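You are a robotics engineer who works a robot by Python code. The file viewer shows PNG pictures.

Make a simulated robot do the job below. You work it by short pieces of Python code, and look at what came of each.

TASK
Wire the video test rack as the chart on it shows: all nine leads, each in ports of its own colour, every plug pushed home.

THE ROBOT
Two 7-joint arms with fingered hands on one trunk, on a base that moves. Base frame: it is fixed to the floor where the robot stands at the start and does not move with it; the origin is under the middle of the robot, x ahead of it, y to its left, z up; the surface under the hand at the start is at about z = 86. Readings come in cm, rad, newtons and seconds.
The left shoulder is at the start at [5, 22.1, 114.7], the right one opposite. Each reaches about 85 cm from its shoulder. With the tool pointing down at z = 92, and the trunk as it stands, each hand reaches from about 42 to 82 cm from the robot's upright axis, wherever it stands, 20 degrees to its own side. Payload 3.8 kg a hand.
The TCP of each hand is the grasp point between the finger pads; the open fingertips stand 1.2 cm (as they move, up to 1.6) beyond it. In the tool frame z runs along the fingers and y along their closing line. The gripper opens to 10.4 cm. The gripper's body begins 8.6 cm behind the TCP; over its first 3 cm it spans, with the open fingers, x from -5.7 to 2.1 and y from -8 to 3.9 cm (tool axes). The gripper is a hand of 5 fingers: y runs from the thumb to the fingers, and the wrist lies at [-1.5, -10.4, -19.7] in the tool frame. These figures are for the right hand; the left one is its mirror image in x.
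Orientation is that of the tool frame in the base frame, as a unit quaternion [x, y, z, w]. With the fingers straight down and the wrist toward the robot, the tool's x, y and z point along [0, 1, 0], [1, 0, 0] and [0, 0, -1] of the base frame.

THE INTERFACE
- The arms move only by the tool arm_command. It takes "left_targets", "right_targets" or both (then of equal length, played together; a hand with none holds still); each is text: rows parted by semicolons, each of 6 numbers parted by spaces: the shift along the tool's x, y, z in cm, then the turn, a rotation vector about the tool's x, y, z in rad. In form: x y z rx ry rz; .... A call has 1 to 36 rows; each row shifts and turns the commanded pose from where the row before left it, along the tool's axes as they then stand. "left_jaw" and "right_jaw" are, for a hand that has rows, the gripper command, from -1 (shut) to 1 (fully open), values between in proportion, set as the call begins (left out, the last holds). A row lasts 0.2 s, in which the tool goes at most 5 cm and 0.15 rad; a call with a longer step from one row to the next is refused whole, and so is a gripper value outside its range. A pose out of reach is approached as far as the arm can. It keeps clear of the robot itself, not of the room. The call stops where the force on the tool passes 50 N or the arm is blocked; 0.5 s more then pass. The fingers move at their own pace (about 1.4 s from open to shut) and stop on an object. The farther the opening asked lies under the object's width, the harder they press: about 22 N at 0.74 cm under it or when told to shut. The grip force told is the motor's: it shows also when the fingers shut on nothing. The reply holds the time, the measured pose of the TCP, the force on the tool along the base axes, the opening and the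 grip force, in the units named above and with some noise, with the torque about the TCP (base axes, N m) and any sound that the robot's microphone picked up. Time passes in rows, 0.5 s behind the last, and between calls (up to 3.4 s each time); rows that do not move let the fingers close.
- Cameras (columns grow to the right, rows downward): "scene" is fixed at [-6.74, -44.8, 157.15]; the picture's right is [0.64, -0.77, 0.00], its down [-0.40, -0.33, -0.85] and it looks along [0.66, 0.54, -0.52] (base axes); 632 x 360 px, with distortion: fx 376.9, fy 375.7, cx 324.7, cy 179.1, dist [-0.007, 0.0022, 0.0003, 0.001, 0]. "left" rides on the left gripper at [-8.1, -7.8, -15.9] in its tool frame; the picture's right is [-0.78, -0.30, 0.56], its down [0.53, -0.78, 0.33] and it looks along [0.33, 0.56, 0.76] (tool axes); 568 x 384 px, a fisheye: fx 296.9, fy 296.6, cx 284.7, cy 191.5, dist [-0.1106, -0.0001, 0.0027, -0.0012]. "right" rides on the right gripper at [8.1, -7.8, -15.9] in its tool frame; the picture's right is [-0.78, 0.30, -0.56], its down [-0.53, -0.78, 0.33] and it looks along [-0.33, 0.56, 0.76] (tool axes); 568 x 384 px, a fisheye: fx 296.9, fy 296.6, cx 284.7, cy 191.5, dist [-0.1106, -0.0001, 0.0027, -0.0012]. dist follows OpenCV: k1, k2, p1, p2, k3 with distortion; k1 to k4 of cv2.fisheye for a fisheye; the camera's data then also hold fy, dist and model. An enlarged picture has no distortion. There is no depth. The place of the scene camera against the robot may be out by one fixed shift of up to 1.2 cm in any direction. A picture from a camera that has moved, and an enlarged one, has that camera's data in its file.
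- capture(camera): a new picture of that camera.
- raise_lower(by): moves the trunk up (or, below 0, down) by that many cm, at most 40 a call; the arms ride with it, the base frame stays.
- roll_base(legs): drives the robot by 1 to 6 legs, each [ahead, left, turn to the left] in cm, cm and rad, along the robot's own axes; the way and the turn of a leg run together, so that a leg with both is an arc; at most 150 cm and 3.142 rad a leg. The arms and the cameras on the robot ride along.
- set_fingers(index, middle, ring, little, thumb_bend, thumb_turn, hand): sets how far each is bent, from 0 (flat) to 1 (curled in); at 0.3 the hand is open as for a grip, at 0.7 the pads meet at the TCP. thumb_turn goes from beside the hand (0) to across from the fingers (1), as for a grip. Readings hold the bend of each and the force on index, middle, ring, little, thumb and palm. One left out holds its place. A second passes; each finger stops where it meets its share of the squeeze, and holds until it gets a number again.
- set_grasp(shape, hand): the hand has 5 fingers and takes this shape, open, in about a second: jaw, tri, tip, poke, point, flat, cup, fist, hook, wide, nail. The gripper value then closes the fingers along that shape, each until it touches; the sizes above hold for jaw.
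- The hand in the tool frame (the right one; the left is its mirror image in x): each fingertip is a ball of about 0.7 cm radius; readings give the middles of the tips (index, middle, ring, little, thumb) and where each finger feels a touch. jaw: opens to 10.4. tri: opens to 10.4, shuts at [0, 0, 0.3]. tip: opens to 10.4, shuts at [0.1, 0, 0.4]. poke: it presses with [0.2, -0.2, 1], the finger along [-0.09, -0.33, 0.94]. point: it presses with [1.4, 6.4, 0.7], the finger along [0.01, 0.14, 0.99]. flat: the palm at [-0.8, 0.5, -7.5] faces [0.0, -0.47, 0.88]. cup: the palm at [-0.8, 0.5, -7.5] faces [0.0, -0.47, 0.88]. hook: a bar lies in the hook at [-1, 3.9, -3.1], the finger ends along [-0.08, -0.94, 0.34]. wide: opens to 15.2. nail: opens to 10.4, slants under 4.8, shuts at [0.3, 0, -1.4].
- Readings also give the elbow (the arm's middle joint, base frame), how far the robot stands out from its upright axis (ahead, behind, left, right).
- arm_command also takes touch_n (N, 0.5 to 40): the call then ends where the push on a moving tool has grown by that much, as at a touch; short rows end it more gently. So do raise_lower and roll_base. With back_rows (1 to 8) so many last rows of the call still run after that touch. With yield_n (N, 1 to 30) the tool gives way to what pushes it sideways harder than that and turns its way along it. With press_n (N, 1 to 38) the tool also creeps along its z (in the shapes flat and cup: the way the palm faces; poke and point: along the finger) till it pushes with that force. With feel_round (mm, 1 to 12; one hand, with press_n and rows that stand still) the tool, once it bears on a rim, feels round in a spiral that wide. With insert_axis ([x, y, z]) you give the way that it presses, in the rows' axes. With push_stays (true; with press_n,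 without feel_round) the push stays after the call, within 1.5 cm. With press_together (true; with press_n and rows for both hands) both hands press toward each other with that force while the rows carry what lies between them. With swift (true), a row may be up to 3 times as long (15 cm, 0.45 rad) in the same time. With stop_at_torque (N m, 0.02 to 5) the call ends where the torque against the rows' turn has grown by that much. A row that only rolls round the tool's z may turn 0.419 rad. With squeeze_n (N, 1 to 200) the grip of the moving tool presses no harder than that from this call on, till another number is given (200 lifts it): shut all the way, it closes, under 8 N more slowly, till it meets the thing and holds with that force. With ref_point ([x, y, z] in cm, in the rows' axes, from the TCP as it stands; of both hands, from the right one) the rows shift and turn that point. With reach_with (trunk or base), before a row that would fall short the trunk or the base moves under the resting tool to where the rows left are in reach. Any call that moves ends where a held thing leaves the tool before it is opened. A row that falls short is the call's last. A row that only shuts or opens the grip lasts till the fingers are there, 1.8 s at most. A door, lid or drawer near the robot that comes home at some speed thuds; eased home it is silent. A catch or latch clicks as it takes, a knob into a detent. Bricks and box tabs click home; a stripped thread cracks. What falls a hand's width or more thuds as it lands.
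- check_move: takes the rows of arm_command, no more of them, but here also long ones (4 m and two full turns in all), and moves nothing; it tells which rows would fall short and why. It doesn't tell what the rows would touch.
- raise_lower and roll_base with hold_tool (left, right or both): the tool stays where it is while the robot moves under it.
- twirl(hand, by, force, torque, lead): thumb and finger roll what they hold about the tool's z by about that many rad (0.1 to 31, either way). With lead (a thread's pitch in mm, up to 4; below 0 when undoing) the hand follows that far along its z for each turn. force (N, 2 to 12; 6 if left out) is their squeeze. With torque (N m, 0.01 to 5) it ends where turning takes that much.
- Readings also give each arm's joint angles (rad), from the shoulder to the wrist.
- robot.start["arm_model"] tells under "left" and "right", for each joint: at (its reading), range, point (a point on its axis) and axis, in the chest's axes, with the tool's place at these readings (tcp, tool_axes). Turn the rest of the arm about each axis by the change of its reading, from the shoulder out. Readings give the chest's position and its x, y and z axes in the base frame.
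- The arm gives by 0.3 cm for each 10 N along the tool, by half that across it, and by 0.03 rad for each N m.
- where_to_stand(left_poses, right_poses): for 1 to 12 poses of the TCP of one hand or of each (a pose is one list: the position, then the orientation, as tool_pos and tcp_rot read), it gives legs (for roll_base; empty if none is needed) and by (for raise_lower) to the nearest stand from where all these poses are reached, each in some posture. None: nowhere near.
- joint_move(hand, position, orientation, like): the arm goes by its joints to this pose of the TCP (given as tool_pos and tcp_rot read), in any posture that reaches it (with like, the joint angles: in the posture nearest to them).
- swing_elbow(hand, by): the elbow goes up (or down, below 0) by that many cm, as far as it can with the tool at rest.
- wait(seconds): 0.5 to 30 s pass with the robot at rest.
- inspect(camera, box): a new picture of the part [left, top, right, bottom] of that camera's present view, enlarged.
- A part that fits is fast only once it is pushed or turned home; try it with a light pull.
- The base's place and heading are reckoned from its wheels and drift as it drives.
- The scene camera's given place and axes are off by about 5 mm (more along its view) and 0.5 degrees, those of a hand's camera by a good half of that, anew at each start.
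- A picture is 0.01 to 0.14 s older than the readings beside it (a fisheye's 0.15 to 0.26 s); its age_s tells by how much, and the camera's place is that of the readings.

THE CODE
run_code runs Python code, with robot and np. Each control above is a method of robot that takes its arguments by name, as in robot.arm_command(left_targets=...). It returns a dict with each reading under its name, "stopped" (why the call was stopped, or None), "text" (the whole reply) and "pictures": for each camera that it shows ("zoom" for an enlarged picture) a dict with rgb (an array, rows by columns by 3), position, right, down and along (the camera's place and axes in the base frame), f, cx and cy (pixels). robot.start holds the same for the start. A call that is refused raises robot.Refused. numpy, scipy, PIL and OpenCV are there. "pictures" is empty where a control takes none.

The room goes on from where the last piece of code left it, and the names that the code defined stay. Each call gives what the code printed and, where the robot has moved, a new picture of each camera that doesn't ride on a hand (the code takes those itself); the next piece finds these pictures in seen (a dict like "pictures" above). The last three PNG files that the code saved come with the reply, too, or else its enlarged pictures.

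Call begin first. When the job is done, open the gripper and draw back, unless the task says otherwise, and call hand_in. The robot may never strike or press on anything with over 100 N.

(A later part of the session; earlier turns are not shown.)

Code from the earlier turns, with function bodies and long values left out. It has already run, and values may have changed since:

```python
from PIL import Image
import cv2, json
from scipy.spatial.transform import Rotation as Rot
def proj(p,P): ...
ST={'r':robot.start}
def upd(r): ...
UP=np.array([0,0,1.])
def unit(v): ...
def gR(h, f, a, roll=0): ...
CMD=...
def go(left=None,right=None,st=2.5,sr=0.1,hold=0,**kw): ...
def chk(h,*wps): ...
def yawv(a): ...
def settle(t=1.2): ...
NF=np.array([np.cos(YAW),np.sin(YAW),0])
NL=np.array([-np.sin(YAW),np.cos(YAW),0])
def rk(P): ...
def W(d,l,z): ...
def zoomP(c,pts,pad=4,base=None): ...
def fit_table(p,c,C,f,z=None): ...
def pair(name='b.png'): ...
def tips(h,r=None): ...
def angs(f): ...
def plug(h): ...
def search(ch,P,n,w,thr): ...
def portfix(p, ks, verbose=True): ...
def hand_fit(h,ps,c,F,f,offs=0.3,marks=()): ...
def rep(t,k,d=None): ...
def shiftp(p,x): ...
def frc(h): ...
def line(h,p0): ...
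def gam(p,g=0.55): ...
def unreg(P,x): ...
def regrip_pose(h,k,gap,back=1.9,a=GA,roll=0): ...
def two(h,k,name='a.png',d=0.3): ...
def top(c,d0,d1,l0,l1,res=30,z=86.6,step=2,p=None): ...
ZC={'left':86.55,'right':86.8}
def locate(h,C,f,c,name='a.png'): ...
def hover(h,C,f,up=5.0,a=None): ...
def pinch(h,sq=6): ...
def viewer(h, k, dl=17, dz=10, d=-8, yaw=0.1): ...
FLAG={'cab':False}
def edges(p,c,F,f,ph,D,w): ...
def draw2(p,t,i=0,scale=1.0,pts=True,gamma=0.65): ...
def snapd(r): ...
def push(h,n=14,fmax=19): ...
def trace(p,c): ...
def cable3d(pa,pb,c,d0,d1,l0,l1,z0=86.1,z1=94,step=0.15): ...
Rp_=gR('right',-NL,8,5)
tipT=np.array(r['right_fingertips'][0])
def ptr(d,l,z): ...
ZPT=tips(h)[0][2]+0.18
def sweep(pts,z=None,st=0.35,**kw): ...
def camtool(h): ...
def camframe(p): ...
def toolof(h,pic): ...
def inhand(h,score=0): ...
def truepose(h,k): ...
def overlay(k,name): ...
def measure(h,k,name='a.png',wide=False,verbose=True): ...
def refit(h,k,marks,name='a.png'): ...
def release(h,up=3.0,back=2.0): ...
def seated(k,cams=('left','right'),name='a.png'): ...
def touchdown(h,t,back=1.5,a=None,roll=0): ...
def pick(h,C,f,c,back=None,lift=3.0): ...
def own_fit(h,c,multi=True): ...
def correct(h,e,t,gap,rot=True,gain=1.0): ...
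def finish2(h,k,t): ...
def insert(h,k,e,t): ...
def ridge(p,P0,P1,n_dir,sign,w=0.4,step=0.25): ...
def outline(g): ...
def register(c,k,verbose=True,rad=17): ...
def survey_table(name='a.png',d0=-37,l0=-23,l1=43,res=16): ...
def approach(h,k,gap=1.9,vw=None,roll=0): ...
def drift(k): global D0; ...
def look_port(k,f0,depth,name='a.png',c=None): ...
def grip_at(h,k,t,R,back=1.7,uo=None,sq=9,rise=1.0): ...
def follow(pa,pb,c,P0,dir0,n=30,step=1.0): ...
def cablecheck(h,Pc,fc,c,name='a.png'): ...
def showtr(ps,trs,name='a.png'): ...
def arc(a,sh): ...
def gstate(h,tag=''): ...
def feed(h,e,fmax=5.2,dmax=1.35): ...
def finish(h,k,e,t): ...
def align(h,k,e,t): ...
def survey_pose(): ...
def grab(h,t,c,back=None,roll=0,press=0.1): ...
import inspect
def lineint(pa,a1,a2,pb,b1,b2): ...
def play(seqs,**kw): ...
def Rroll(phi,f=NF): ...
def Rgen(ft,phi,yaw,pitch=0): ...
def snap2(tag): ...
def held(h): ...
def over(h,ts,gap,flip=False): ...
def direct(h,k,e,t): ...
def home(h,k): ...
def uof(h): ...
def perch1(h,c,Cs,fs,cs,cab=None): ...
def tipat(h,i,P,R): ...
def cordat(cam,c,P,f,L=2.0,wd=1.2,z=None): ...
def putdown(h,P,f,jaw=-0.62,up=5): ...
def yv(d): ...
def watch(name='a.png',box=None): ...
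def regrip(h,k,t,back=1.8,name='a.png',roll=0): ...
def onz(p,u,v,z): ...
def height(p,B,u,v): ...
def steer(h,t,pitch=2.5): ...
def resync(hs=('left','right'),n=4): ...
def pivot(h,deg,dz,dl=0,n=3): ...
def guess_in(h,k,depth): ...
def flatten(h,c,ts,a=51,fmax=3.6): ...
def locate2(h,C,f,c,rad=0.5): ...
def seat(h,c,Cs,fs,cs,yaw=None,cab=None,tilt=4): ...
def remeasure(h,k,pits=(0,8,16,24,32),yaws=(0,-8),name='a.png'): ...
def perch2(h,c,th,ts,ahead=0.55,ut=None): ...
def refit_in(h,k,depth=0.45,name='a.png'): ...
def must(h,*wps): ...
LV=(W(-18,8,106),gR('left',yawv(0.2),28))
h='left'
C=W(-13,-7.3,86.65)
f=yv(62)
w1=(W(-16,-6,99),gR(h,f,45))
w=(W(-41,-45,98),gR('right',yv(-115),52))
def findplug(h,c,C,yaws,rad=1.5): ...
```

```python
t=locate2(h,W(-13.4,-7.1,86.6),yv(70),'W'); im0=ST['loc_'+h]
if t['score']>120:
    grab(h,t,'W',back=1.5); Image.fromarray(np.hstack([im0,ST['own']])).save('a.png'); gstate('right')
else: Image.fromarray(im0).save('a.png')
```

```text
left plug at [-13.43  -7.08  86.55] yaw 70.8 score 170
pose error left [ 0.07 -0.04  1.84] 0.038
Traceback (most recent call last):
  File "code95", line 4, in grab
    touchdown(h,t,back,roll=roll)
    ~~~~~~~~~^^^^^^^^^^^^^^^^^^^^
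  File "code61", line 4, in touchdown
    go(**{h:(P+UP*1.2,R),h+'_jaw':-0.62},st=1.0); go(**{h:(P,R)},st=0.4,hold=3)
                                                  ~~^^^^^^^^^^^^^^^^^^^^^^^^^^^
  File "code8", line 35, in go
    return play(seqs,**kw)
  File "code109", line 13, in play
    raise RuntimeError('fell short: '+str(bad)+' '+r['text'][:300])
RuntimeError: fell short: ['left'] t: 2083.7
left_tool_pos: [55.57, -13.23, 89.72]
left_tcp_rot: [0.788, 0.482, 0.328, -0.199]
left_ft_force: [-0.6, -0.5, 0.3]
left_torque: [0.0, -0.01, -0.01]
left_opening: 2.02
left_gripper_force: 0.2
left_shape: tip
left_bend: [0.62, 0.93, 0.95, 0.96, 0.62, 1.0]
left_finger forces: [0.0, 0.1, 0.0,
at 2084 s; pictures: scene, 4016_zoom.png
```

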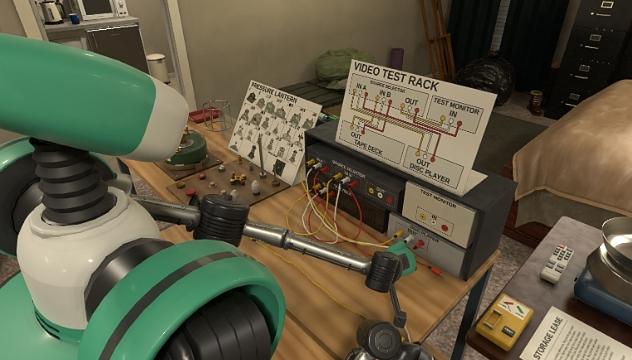

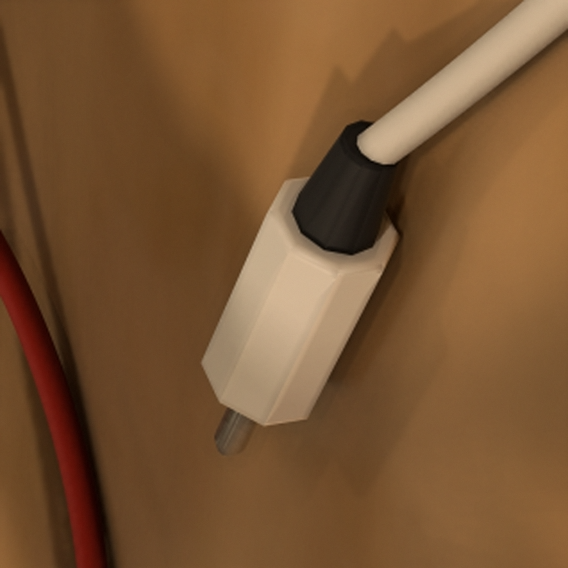

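```python
resync(n=2); print(ST['r']['left_joint angles'],ST['r']['right_joint angles']); print(chk(h,(CMD[h][0]-UP*3,CMD[h][1]))[:250])
go(left=(CMD[h][0]+UP*2,None),right=(W(-38.5,-46.5,96.5),None),st=0.5)
r=upd(robot.raise_lower(by=-5,hold_tool='both')); print(r['stopped']); resync(); gstate('right'); print(ST['r']['left_joint angles'],ST['r']['right_joint angles'],ST['r']['left_elbow'])
t=locate2(h,W(-13.4,-7.1,86.6),yv(70),'W'); Image.fromarray(ST['loc_'+h]).save('a.png')
print(chk(h,(np.r_[t['C'][:2],86.6]-t['f']*0.6,gR(h,unit(np.r_[t['f'][:2],0]),45)))[:200])
```

```text
[1.107, -0.387, -1.517, 0.735, 0.068, -1.358, 0.623] [-0.384, 0.206, 0.271, 2.492, -0.677, -1.646, -0.112]
left hand would fall short: row 1 (row 1: the arm would meet the robot's body; short by 2.9 cm and 0.0 rad; the last pose is in reach with the trunk moved by -10.0 cm; with reach_with the robot looks for a place from which the rows are in reach)
left
None
 open 0.63 N 6.2 6.1 motor 5.9 F [-0.1  0.1 -0.3] [[0.1, 1.09, 0.53], [0.03, -1.21, 0.18]] [[0.17, 0.6, 0.46], [0.08, -0.56, 0.28]]
[1.239, -0.305, -1.468, 0.986, 0.134, -1.541, 0.565] [-0.234, 0.274, 0.349, 2.491, -0.585, -1.719, -0.215] [28.49, 10.46, 108.98]
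left plug at [-13.47  -7.15  86.55] yaw 70.4 score 172
every row is in reach
left fingertips at the last pose, as now bent (base frame): [[57.0, -13.7, 86.4], [53.9, -15.6, 90.6], [53.8, -15.0, 92.4], [53.8, -14.6, 93.6], [53.8, -12.3, 86.4]]
at 2090 s; pictures: scene, a.png
```

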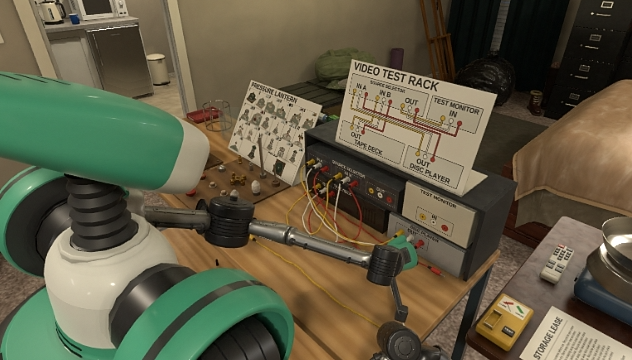

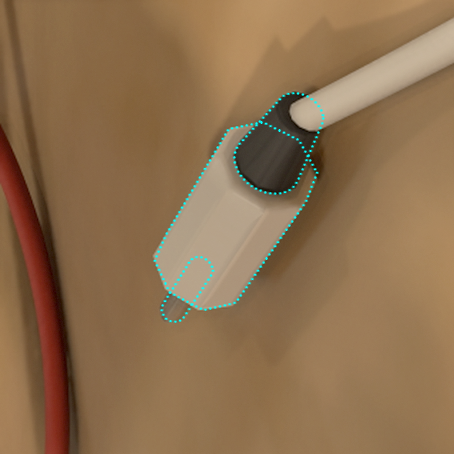

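```python
grab(h,t,'W',back=1.5); Image.fromarray(ST['own']).save('a.png'); gstate('right'); print(rk(CMD['right'][0]),rk(CMD['left'][0]))
```

```text
STOPPED: stopped in row 12 (left hand): the force on the tool changed by as much as was asked; the commanded p
left down: z 87.08 off [-0.1  -0.04] [ 0.2 -0.1  1.2]
pressed open 1.78 N 0.7 2.8 motor 0.1 F [-0.1  0.1  3.3] [[0.0, 1.7, 0.45], [0.06, -1.72, 0.28]] [[-0.28, 1.8, 1.13], [-0.31, -2.14, 1.3]]
left pinch open 0.67 ff 9.8 6.5 F [ 1.  -0.5  3.9] z 87.17 [[-0.14, 1.22, 0.38], [0.0, -1.01, 0.27]] [[-0.15, 0.97, 0.85], [-0.16, -0.45, 0.45]]
lifted open 0.55 N 3.1 3.2 motor 2.9 F [-0.1 -0.1 -0. ] [[-0.12, 1.29, 0.44], [-0.03, -1.1, 0.23]] [[-0.23, 0.67, 0.55], [-0.14, -0.52, 0.46]]
  in hand: grip 1.20 behind front, axis u -0.56 y 0.05 pitch 0.1 yaw 0.2 score 119
 open 0.63 N 6.2 6.2 motor 5.7 F [-0.1  0.2 -0. ] [[0.1, 1.09, 0.53], [0.03, -1.21, 0.18]] [[0.14, 0.57, 0.38], [0.05, -0.64, 0.31]]
[-38.51 -46.81  96.51] [-13.75  -7.69  89.48]
at 2102 s; pictures: scene, a.png
```

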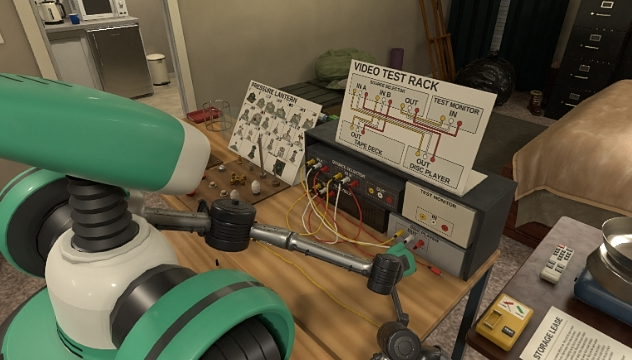

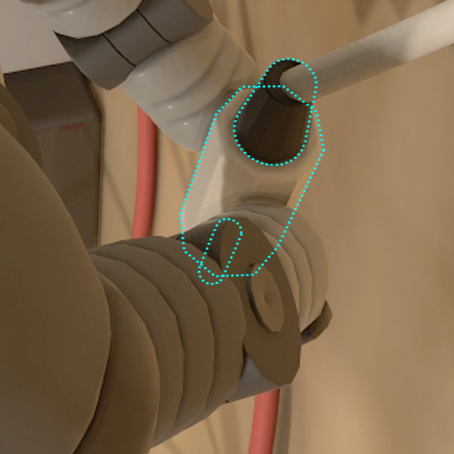

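```python
L=[(W(-17,-6,95),gR('left',yv(75),45)),(W(-22,10,95),gR('left',yv(90),45)),(W(-22.5,32,92),gR('left',yv(90),45)),(W(-22.5,32.4,88.6),gR('left',yv(90),45))]
Rt=[(W(-31,-51,99),gR('right',yv(-105),47)),(W(-22,-38,97),gR('right',yv(-90),45)),(W(-21.3,-16,92),gR('right',yv(-90),45)),(W(-21.3,-15.8,88.6),gR('right',yv(-90),45))]
must('left',*L); must('right',*Rt)
for a,b in zip(L,Rt):
    r=go(left=a,right=b,st=0.6,sr=0.05); gstate('left'); gstate('right'); print(r['left_elbow'],r['right_elbow'])
    if min(r['left_finger forces'][0],r['right_finger forces'][0])<1: break
settle(0.8); pair('b.png')
```

```text
Traceback (most recent call last):
  File "code217", line 3, in <module>
    must('left',*L); must('right',*Rt)
                     ~~~~^^^^^^^^^^^^^
  File "code211", line 3, in must
    if not txt.startswith('every'): raise RuntimeError(txt[:300])
                                    ^^^^^^^^^^^^^^^^^^^^^^^^^^^^^
RuntimeError: right hand would fall short: row 3, 4 (row 3: the arm would meet the other arm; short by 17.4 cm and 0.0 rad; the last pose is in reach with the trunk moved by 5.0 cm; with reach_with the robot looks for a place from which the rows are in reach)
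right fingertips at the last pose, as now bent (base f
at 2102 s; pictures: scene
```

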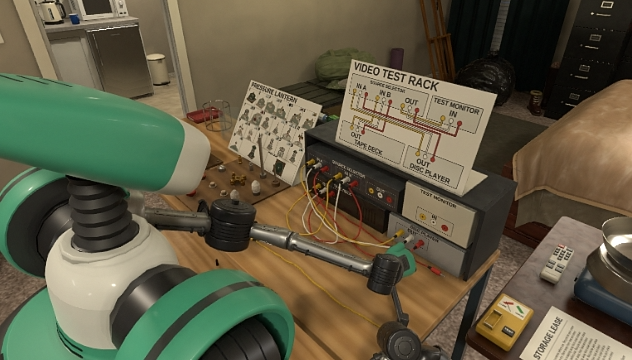

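```python
def must2(L,Rt):
    def rw(h,wps):
        out=[]; p0,R0=CMD[h]
        for p,R in wps:
            out.append(' '.join('%.4f'%v for v in np.r_[R0.T@(p-p0),Rot.from_matrix(R0.T@R).as_rotvec()])); p0,R0=p,R
        return '; '.join(out)
    txt=robot.check_move(left_targets=rw('left',L),right_targets=rw('right',Rt))['text']
    if not txt.startswith('every'): raise RuntimeError(txt[:400])
must2(L,Rt)
for a,b in zip(L,Rt):
    r=go(left=a,right=b,st=0.6,sr=0.05); gstate('left'); gstate('right'); print(r['left_elbow'],r['right_elbow'])
    if min(r['left_finger forces'][0],r['right_finger forces'][0])<1: break
settle(0.8); pair('b.png')
```

```text
open 0.74 N 3.3 3.3 motor 3.4 F [ 0.7  0.5 -0.5] [[-0.12, 1.29, 0.44], [-0.09, -1.09, 0.3]] [[-0.23, 0.66, 0.46], [-0.1, -0.53, 0.41]]
 open 0.63 N 6.2 6.1 motor 6.2 F [-0.6  0.  -0.6] [[0.1, 1.09, 0.53], [0.03, -1.21, 0.18]] [[0.06, 0.55, 0.38], [0.02, -0.63, 0.26]]
[29.97, 12.58, 110.69] [3.45, -33.91, 93.12]
 open 0.74 N 3.2 3.3 motor 3.1 F [0.  0.  0.1] [[-0.12, 1.29, 0.44], [-0.09, -1.09, 0.3]] [[-0.19, 0.74, 0.47], [-0.12, -0.46, 0.45]]
 open 0.63 N 6.1 6.2 motor 5.6 F [-0.7 -0.4 -0.2] [[0.1, 1.09, 0.53], [0.03, -1.21, 0.18]] [[0.12, 0.61, 0.41], [-0.03, -0.6, 0.29]]
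[31.32, 26.04, 111.84] [8.52, -31.98, 92.43]
 open 0.74 N 3.2 3.3 motor 3.1 F [-0.8  0.6 -0.2] [[-0.17, 1.21, 0.43], [-0.09, -1.09, 0.3]] [[-0.18, 0.73, 0.48], [-0.22, -0.66, 0.34]]
 open 0.63 N 6.2 6.3 motor 6.1 F [ 0.5 -0.1 -0.1] [[0.1, 1.09, 0.53], [0.03, -1.21, 0.18]] [[0.07, 0.62, 0.43], [-0.01, -0.64, 0.36]]
[22.9, 43.25, 113.87] [13.95, -23.48, 91.88]
 open 0.74 N 3.1 3.3 motor 3.5 F [ 0.6  0.2 -0.6] [[-0.17, 1.21, 0.43], [-0.09, -1.09, 0.3]] [[-0.13, 0.75, 0.49], [-0.2, -0.56, 0.43]]
 open 0.63 N 6.2 6.2 motor 5.9 F [ 1.   0.1 -0.2] [[0.1, 1.09, 0.53], [0.03, -1.21, 0.18]] [[0.09, 0.58, 0.36], [-0.01, -0.66, 0.28]]
[22.99, 43.15, 112.67] [12.4, -23.44, 91.33]
at 2122 s; pictures: scene, b.png
```

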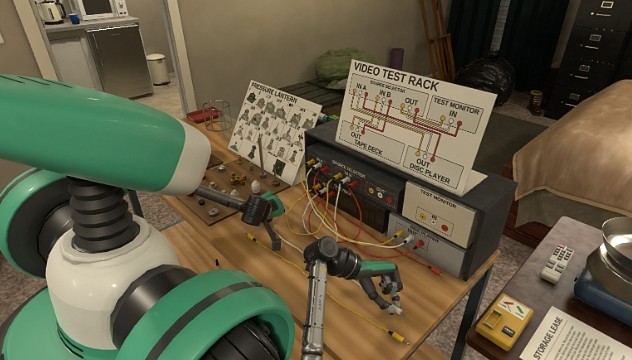

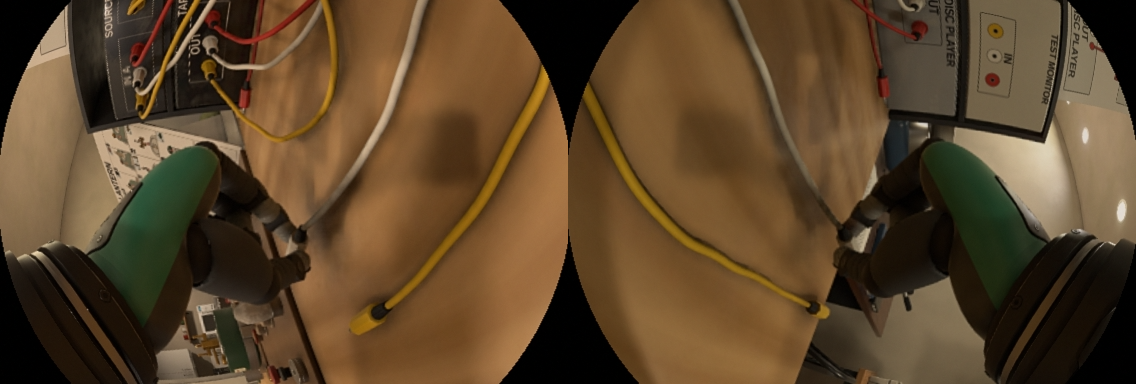

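```python
for hh in ('left','right'):
    r=go(**{hh:(CMD[hh][0]-UP*1.6,None)},st=0.14,touch_n=1.5); gstate(hh,'put')
    go(**{hh:(CMD[hh][0]+UP*0.12,None),hh+'_jaw':-0.62},squeeze_n=200,hold=4)
go(left=(CMD['left'][0]+UP*8,None),right=(CMD['right'][0]+UP*8,None),st=0.9)
r=upd(robot.swing_elbow(hand='right',by=14)); print(r['right_elbow'])
LV=(W(-20,14,108),gR('left',yawv(0.1),35)); w=(W(-14,-18,100),gR('right',yv(-60),40)); must2([LV],[w]); go(left=LV,right=w,st=1.8); settle()
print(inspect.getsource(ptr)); print(Rp_,tipT,ZPT); print(np.round([[v@NF,v@NL,v[2]] for v in Rp_.T],2))
import linecache
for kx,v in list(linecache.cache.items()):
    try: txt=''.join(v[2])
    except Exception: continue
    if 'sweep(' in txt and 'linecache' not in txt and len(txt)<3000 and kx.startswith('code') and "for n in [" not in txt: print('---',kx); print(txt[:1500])
Image.fromarray(top('right',-24,2,-23,2,res=26)).save('a.png')
```

```text
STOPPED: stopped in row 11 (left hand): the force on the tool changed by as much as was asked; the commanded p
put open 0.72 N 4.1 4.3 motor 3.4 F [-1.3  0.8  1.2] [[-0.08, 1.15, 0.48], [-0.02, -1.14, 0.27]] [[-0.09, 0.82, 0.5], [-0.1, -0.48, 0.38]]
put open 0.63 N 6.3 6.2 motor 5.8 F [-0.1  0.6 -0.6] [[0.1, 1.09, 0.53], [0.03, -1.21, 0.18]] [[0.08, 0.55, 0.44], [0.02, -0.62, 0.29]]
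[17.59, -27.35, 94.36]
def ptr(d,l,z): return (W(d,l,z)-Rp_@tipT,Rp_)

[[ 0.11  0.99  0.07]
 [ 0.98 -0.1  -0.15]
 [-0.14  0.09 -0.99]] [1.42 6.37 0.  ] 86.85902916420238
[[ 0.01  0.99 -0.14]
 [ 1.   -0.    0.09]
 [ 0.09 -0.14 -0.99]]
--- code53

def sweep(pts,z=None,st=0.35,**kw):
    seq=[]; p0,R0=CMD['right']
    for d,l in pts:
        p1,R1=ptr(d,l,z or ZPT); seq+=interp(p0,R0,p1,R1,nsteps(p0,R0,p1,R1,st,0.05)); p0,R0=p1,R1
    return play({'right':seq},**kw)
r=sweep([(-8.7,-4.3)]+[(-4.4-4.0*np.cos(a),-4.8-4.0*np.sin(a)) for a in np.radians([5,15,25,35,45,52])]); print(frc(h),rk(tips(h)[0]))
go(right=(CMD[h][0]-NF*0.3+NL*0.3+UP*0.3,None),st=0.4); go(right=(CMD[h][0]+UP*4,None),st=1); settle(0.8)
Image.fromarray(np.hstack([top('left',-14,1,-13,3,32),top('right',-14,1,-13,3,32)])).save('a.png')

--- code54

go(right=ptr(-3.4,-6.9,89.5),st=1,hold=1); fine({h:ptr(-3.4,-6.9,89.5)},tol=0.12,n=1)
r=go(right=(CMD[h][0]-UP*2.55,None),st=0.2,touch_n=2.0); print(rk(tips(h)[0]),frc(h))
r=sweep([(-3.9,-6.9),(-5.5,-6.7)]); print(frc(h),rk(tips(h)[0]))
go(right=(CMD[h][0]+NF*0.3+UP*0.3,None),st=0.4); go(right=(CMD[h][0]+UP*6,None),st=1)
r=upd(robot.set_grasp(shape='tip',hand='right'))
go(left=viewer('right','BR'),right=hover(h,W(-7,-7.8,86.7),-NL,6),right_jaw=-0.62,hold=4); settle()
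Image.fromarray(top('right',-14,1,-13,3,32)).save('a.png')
at 2139 s; pictures: scene, a.png
```

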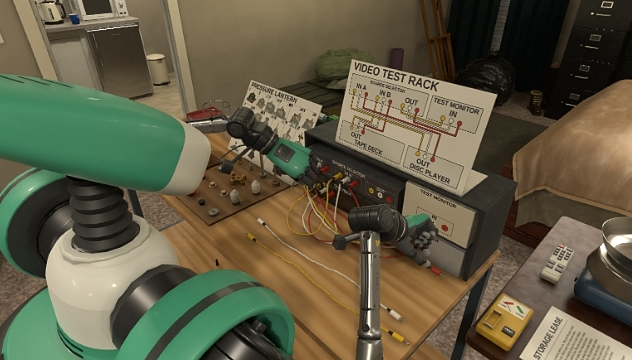

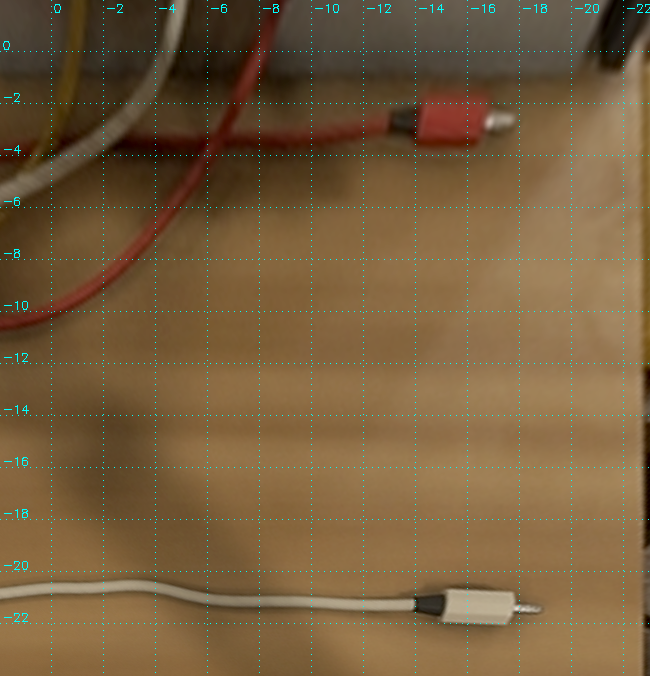

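```python
h='right'
w=ptr(-6,-15,97); must(h,w,ptr(-1.1,-14.4,90),ptr(-1.1,-14.4,86.9),ptr(-9,-13,86.9))
go(right=w,st=1.2,sr=0.08); r=upd(robot.set_grasp(shape='point',hand='right')); print(r['right_fingertips'][0],r['right_elbow'])
r=upd(robot.swing_elbow(hand='right',by=14)); print(r['right_elbow'])
go(right=ptr(-2.2,-14.4,89.5),st=0.6,hold=1,touch_n=2.5); settle(0.8); print(rk(tips(h)[0]),frc(h))
P=W(-2,-14.6,87.5); bx=[P+NL*4,P-NL*4,P+NF*2,P-NF*3,P+UP*3]
ims=[]
for cam in ('right','left'):
    z=zoomP(cam,bx); im=gam(z,0.6).copy()
    for X,col in ((tips(h)[0],(255,0,255)),(W(-2.65,-15.4,86.65),(0,255,0)),(W(-1.1,-14.4,86.85),(0,255,255))):
        u,v=proj(z,X); cv2.circle(im,(int(u),int(v)),3,col,-1)
    ims.append(im)
Image.fromarray(np.hstack(ims)).save('a.png')
```

```text
[1.34, 6.35, -0.13] [19.22, -27.83, 95.32]
[21.94, -43.41, 109.68]
[ -2.5  -14.27  89.87] [-0.   0.3 -0. ]
at 2149 s; pictures: scene, a.png
```

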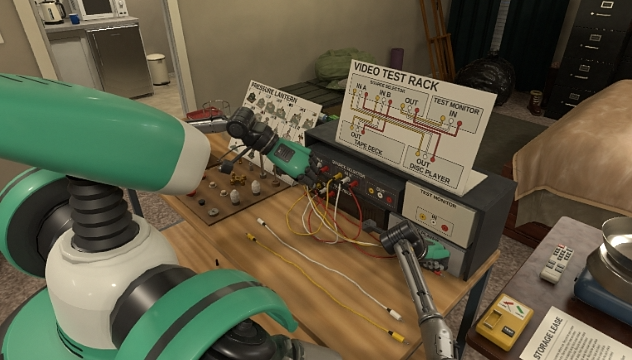

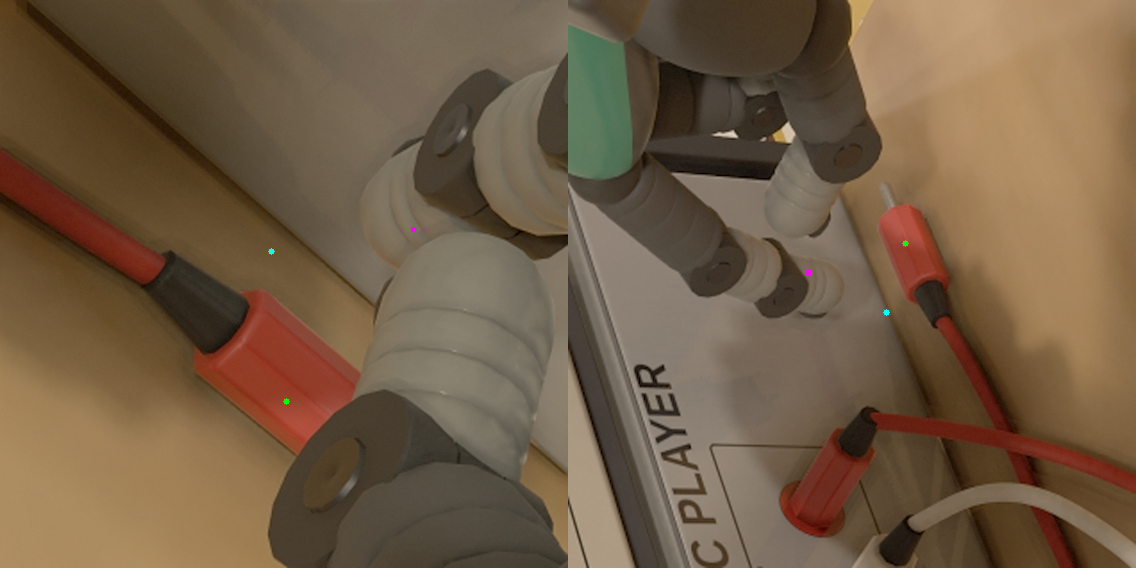

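```python
cur=tips(h)[0]; d=W(-1.35,-13.8,0)-np.r_[cur[:2],0]
r=go(right=(CMD[h][0]+d,None),st=0.2,hold=2,touch_n=2); print(rk(tips(h)[0]),frc(h),r['stopped'])
if r['stopped']: go(right=(CMD[h][0]-NF*0.2,None),st=0.2,hold=1)
dz=tips(h)[0][2]-86.95
r=go(right=(CMD[h][0]-UP*dz,None),st=0.2,hold=1,touch_n=2); print(rk(tips(h)[0]),frc(h),r['stopped'])
if tips(h)[0][2]<87.2:
    if r['stopped']: go(right=(CMD[h][0]+UP*0.1,None),st=0.1)
    go(right=(CMD[h][0]-NF*4.5-NL*0.1,None),st=0.3,touch_n=3); print(rk(tips(h)[0]),frc(h)); settle(0.8)
Image.fromarray(np.hstack([top('left',-16,1,-22,-4,28),top('right',-16,1,-22,-4,28)])).save('a.png')
```

```text
[ -1.33 -13.82  90.08] [0.1 0.5 0. ] None
[ -1.35 -13.59  87.02] [-0.6 -0.5  0.6] None
[ -5.71 -13.68  86.84] [ 0.3 -0.1  0.5]
at 2159 s; pictures: scene, a.png
```

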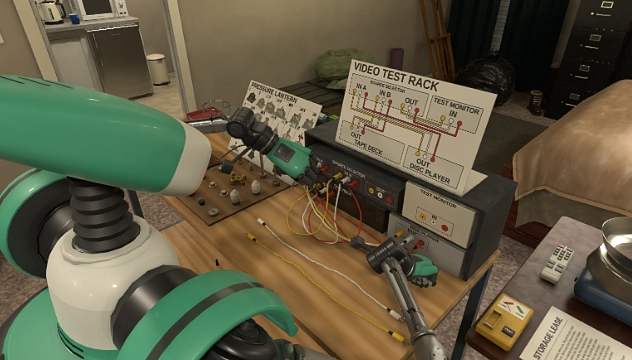

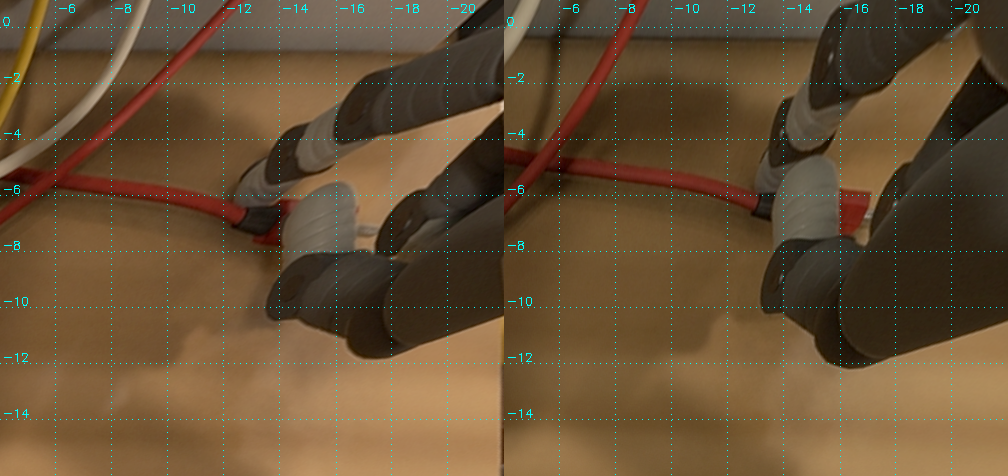

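```python
go(right=(CMD[h][0]-NF*5.2+NL*0.4,None),st=0.3,touch_n=3); print(rk(tips(h)[0]),frc(h))
go(right=(CMD[h][0]+NF*0.3+UP*0.3,None),st=0.4); go(right=(CMD[h][0]+UP*9,None),st=1)
upd(robot.set_grasp(shape='tip',hand='right')); go(right=(None,None),right_jaw=-0.62,hold=7)
FLAG['cab']=False; C=W(-12,-14.7,86.65); f=yv(-95); must(h,(W(-13,-15,96),gR(h,f,45)),hover(h,C,f),(C+UP*0.3,gR(h,f,45)))
go(right=(W(-13,-15,96),gR(h,f,45)),st=1.2,sr=0.08); go(right=hover(h,C,f),st=0.8,touch_n=3); settle(); print(ST['r']['right_elbow'])
Image.fromarray(top('right',-24,-2,-22,-4,26)).save('b.png')
t=locate2(h,C,f,'R'); Image.fromarray(ST['loc_'+h]).save('a.png')
```

```text
[-10.9  -13.4   86.79] [0.1 0.  0.3]
[29.0, -31.72, 108.45]
right plug at [-12.52 -14.42  86.8 ] yaw -89.0 score 25
at 2178 s; pictures: scene, b.png, a.png
```

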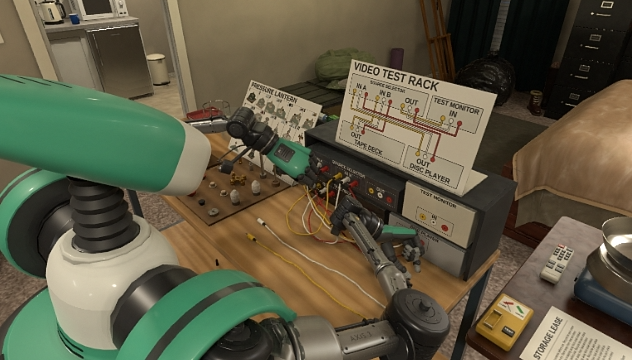

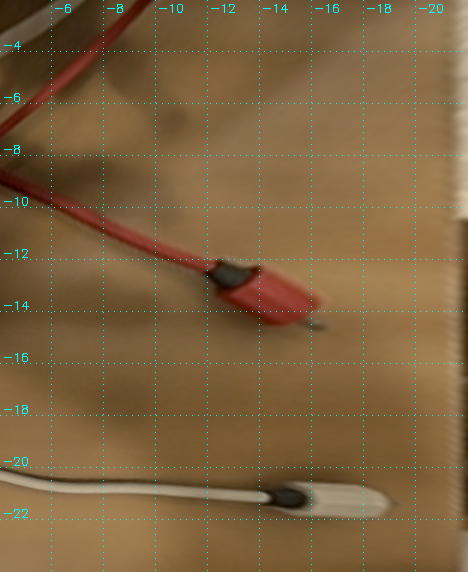

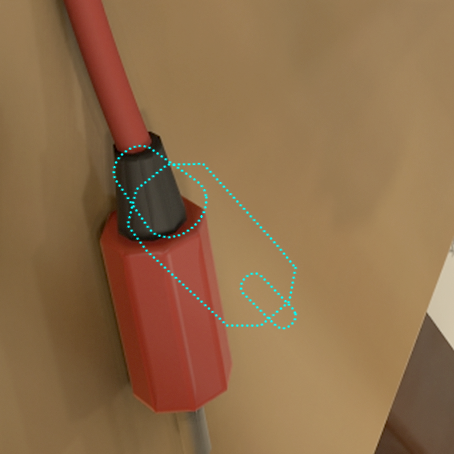

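```python
t=locate2(h,W(-13.4,-14.1,86.6),yv(-117),'R'); im0=ST['loc_'+h]
if t['score']>120:
    g=yv(max(angs(t['f'])[0],-106)); t2=dict(t); t2['F']=t['F']-t['f']*1.5+g*1.5; t2['f']=g
    must(h,(np.r_[t['C'][:2],86.6],gR(h,g,45)))
    go(right=hover(h,t['C'],g),st=0.7,sr=0.05,touch_n=3)
    grab(h,t2,'R',back=1.5); Image.fromarray(np.hstack([im0,ST['own']])).save('a.png')
else: Image.fromarray(im0).save('a.png')
```

```text
right plug at [-13.48 -13.93  86.8 ] yaw -118.7 score 200
STOPPED: stopped in row 14 (right hand): the force on the tool changed by as much as was asked; the commanded 
right down: z 87.09 off [-0.24  0.23] [0.2 0.  2.7]
pressed open 1.99 N 1.4 1.8 motor 0.1 F [-0.5 -0.1  3.3] [[0.04, 1.67, 0.42], [-0.03, -1.8, 0.3]] [[0.32, 1.77, 1.17], [0.33, -2.2, 1.17]]
right pinch open 0.5 ff 9.7 6.8 F [ 1.  -0.3  3.9] z 87.11 [[0.15, 1.24, 0.45], [0.08, -1.14, 0.28]] [[0.12, 0.93, 0.68], [0.05, -0.57, 0.51]]
lifted open 0.61 N 4.2 3.9 motor 2.6 F [ 0.3  0.2 -0. ] [[0.15, 1.22, 0.39], [0.08, -1.14, 0.28]] [[0.15, 0.67, 0.42], [0.1, -0.62, 0.48]]
  in hand: grip 1.84 behind front, axis u -0.61 y 0.14 pitch -1.6 yaw -5.7 score 90
at 2192 s; pictures: scene, a.png
```

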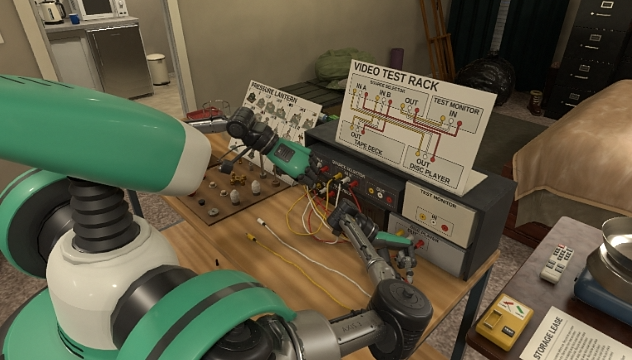

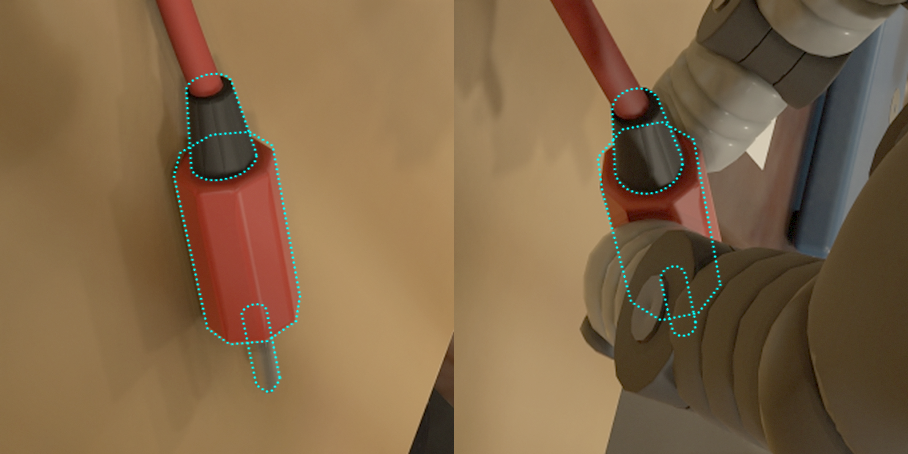

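```python
go(right=(W(-19.5,-19,89.8),gR(h,yv(-104),45)),st=0.5); gstate(h); settle(0.6); own_fit(h,'R')
print(seat(h,'R',W(-21.3,-16.4,86.8),yv(-92),'W',yaw=-104))
```

```text
open 0.61 N 4.0 4.0 motor 3.1 F [ 0.2 -0.3 -1. ] [[0.15, 1.22, 0.39], [0.08, -1.14, 0.28]] [[0.23, 0.65, 0.48], [0.18, -0.55, 0.52]]
  in hand: grip 1.76 behind front, axis u -0.56 y 0.14 pitch -1.0 yaw -3.6 score 104
 open 0.61 N 4.0 4.1 motor 3.6 F [-0.  -0.3  0. ] [[0.15, 1.22, 0.39], [0.08, -1.14, 0.28]] [[0.22, 0.73, 0.5], [0.11, -0.62, 0.47]]
  in hand: grip 1.79 behind front, axis u -0.62 y 0.14 pitch -3.2 yaw -4.1 score 102
right plug at [-21.33 -15.71  86.8 ] yaw -92.4 score 151
rel [ 0.01 -0.64  2.53]
rest z 88.27 open 0.61 N 4.3 4.4 motor 2.9 F [-0.  -0.4  1.3] [[0.15, 1.22, 0.39], [0.08, -1.14, 0.28]] [[0.26, 0.74, 0.37], [0.14, -0.57, 0.48]]
loose 1.12 open 0.82 N 0.1 0.1 motor 0.0 F [0.1 0.3 0.5] [[0.11, 1.23, 0.49], [-0.06, -1.48, 0.28]] [None, None]
 down 0.18 open 0.85 N 0.1 0.2 motor 0.1 F [-0.6 -0.4 -0.3] [[0.11, 1.23, 0.49], [-0.06, -1.48, 0.28]] [None, None]
  in hand: grip 1.76 behind front, axis u -0.25 y 0.07 pitch -5.8 yaw -5.8 score 106
right pinch open 0.35 ff 6.8 6.8 F [ 0.  -0.1 -0. ] z 88.19 [[0.09, 0.95, 0.51], [-0.18, -1.26, 0.41]] [[0.07, 0.53, 0.39], [-0.14, -0.69, 0.4]]
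lifted open 0.35 N 6.8 6.8 motor 5.5 F [-0.  -0.1 -0.2] [[0.09, 0.95, 0.51], [0.01, -1.15, 0.42]] [[0.09, 0.66, 0.41], [-0.17, -0.7, 0.37]]
  in hand: grip 1.99 behind front, axis u -0.31 y 0.08 pitch -0.8 yaw -4.0 score 106
True
at 2217 s; pictures: scene, b.png, a.png
```

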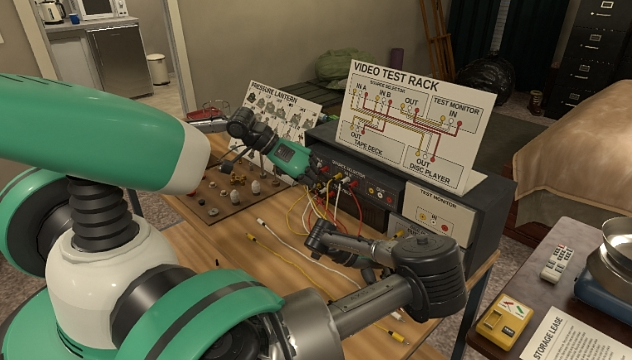

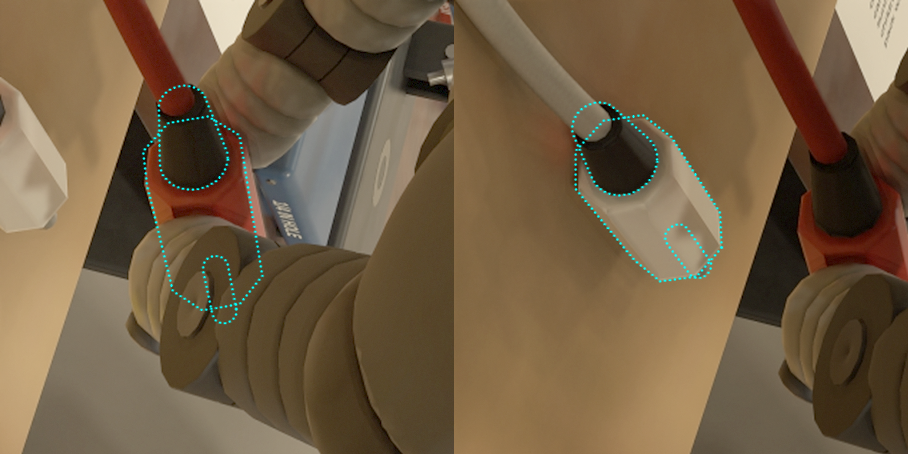

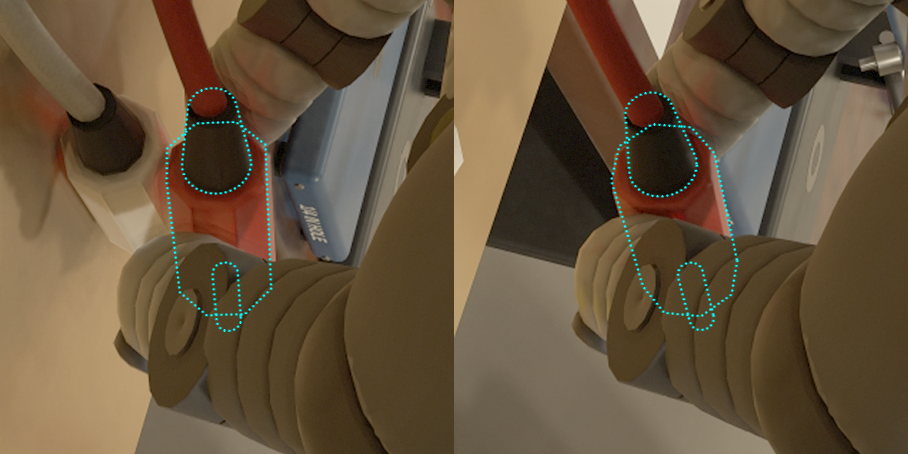

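```python
ws=[(W(-16,-26,91),gR(h,yv(-100),45)),(W(-17,-37,94),gR(h,yv(-102),48)),(W(-26,-44,101),gR(h,yv(-108),54)),(W(-35,-46,102),gR(h,yv(-113),54))]
print(chk(h,*ws)[:250])
LV=(W(-16,12,108),gR('left',yawv(0.3),28)); must('left',LV); go(left=LV,st=2)
must(h,*ws[:2])
for w in ws[:2]:
    r=go(right=w,st=0.6,sr=0.05,touch_n=2.2); gstate(h)
    if r['stopped']: break
settle(0.8); Image.fromarray(top('left',-30,0,-18,30,res=18)).save('a.png')
```

```text
every row is in reach
right fingertips at the last pose, as now bent (base frame): [[31.1, -50.1, 101.5], [32.3, -45.5, 105.9], [31.9, -45.7, 107.8], [31.7, -45.9, 109.0], [29.2, -49.0, 101.6]]
 open 0.48 N 6.8 6.7 motor 5.8 F [0.7 0.8 0.7] [[0.15, 1.09, 0.45], [-0.1, -1.18, 0.29]] [[0.07, 0.57, 0.39], [-0.11, -0.65, 0.44]]
 open 0.43 N 6.4 6.5 motor 5.9 F [-0.4 -0.6 -0.4] [[0.15, 1.09, 0.45], [-0.05, -1.16, 0.34]] [[0.16, 0.58, 0.42], [-0.05, -0.59, 0.4]]
at 2230 s; pictures: scene, a.png
```

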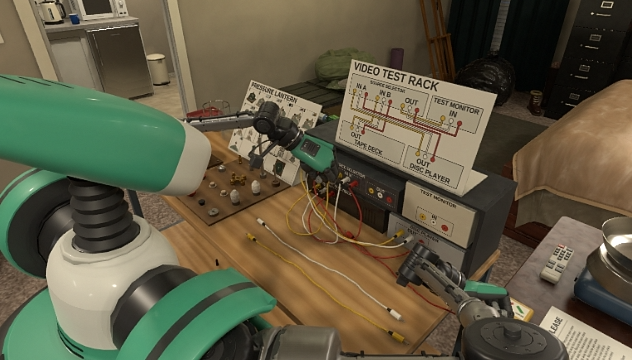

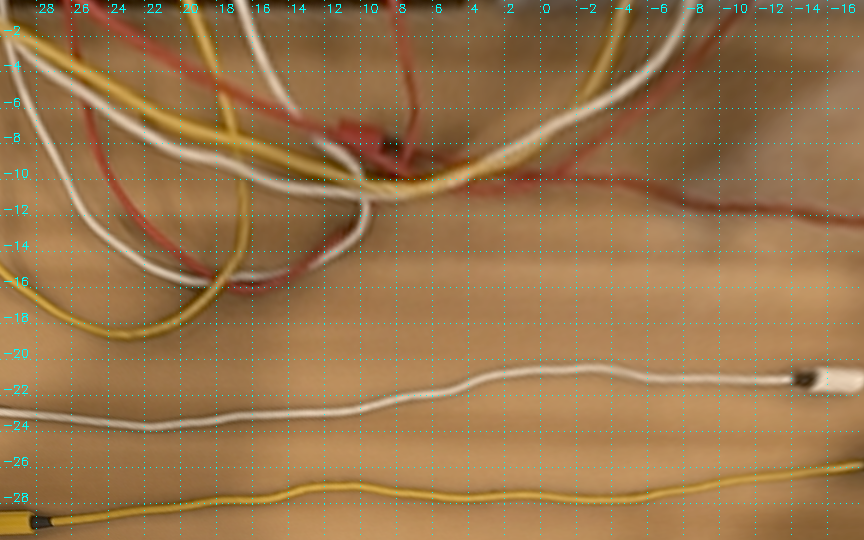

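```python
must(h,*ws[2:])
for w in ws[2:]:
    r=go(right=w,st=0.6,sr=0.05,touch_n=2.2); gstate(h)
    if r['stopped']: break
LV=(W(-18,6,106),gR('left',yawv(0.2),28)); must('left',LV); go(left=LV,st=2)
settle(0.8); Image.fromarray(top('left',-30,0,-22,16,res=20)).save('a.png'); own_fit(h,'R'); print(ST['r']['right_joint angles'])
```

```text
open 0.43 N 6.4 6.5 motor 6.3 F [-0.3  0.1  0.5] [[0.15, 1.09, 0.45], [-0.08, -1.13, 0.32]] [[0.1, 0.56, 0.37], [-0.12, -0.59, 0.41]]
 open 0.65 N 6.9 6.9 motor 6.2 F [ 0.6 -1.  -0.2] [[0.06, 0.97, 0.4], [0.08, -1.11, 0.29]] [[0.15, 0.69, 0.42], [0.15, -0.71, 0.37]]
  in hand: grip 1.86 behind front, axis u -0.26 y 0.05 pitch 0.9 yaw -5.8 score 101
[2.023, 1.723, -2.091, 2.457, 0.401, -1.97, 0.728]
at 2242 s; pictures: scene, a.png
```

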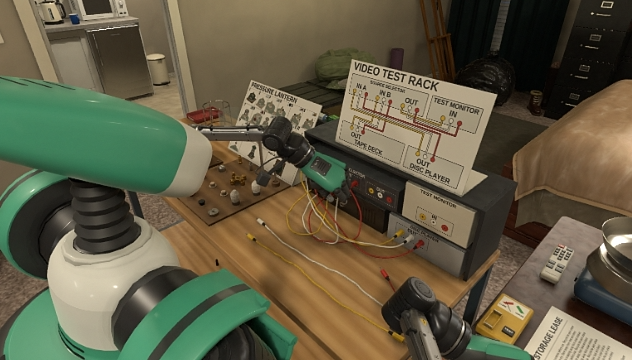

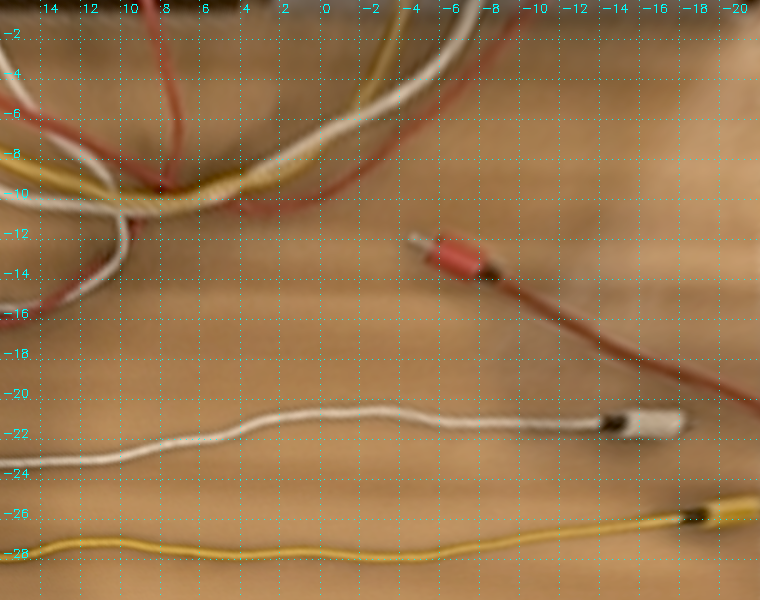

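```python
h='left'; FLAG['cab']=False; C=W(-12.9,-6.9,86.65); f=yv(63)
w1=(W(-16,-6,99),gR(h,f,45)); must(h,w1,hover(h,C,f),(C-f*0.6,gR(h,f,45)))
go(left=w1,st=1.5,sr=0.08); r=go(left=hover(h,C,f),left_jaw=-0.62,squeeze_n=200,st=0.8,touch_n=3); settle(); print(ST['r']['left_elbow'])
t=locate2(h,C,f,'R'); im0=ST['loc_'+h]
if t['score']>120:
    must(h,(np.r_[t['C'][:2],86.6]-t['f']*0.6,gR(h,unit(np.r_[t['f'][:2],0]),45)))
    grab(h,t,'R',back=1.7); Image.fromarray(np.hstack([im0,ST['own']])).save('a.png'); gstate('right')
else: Image.fromarray(im0).save('a.png')
```

```text
[30.3, 12.82, 111.22]
left plug at [-12.99  -6.73  86.55] yaw 66.2 score 179
STOPPED: stopped in row 10 (left hand): the force on the tool changed by as much as was asked; the commanded p
left down: z 87.07 off [-0.16 -0.1 ] [ 0.7  0.4 -0.5]
pressed open 1.95 N 2.1 1.2 motor 0.1 F [-0.2 -0.6  3.1] [[-0.06, 1.68, 0.36], [0.09, -1.77, 0.37]] [[-0.3, 1.94, 1.21], [-0.34, -2.14, 1.21]]
left pinch open 0.18 ff 11.5 6.5 F [ 1.3 -1.   4.7] z 87.11 [[0.0, 1.15, 0.47], [0.04, -0.94, 0.35]] [[-0.07, 0.98, 0.84], [-0.11, -0.54, 0.38]]
lifted open 0.25 N 4.4 4.3 motor 3.3 F [-0.   0.3  0. ] [[-0.15, 1.17, 0.49], [-0.03, -1.16, 0.38]] [[-0.1, 0.63, 0.56], [-0.2, -0.54, 0.33]]
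  in hand: grip 1.66 behind front, axis u -0.63 y 0.00 pitch 1.1 yaw -0.6 score 127
 open 0.48 N 6.7 6.7 motor 6.0 F [ 0.   0.  -0.2] [[0.15, 1.05, 0.6], [-0.05, -1.18, 0.4]] [[0.09, 0.55, 0.39], [0.01, -0.64, 0.39]]
at 2262 s; pictures: scene, a.png
```

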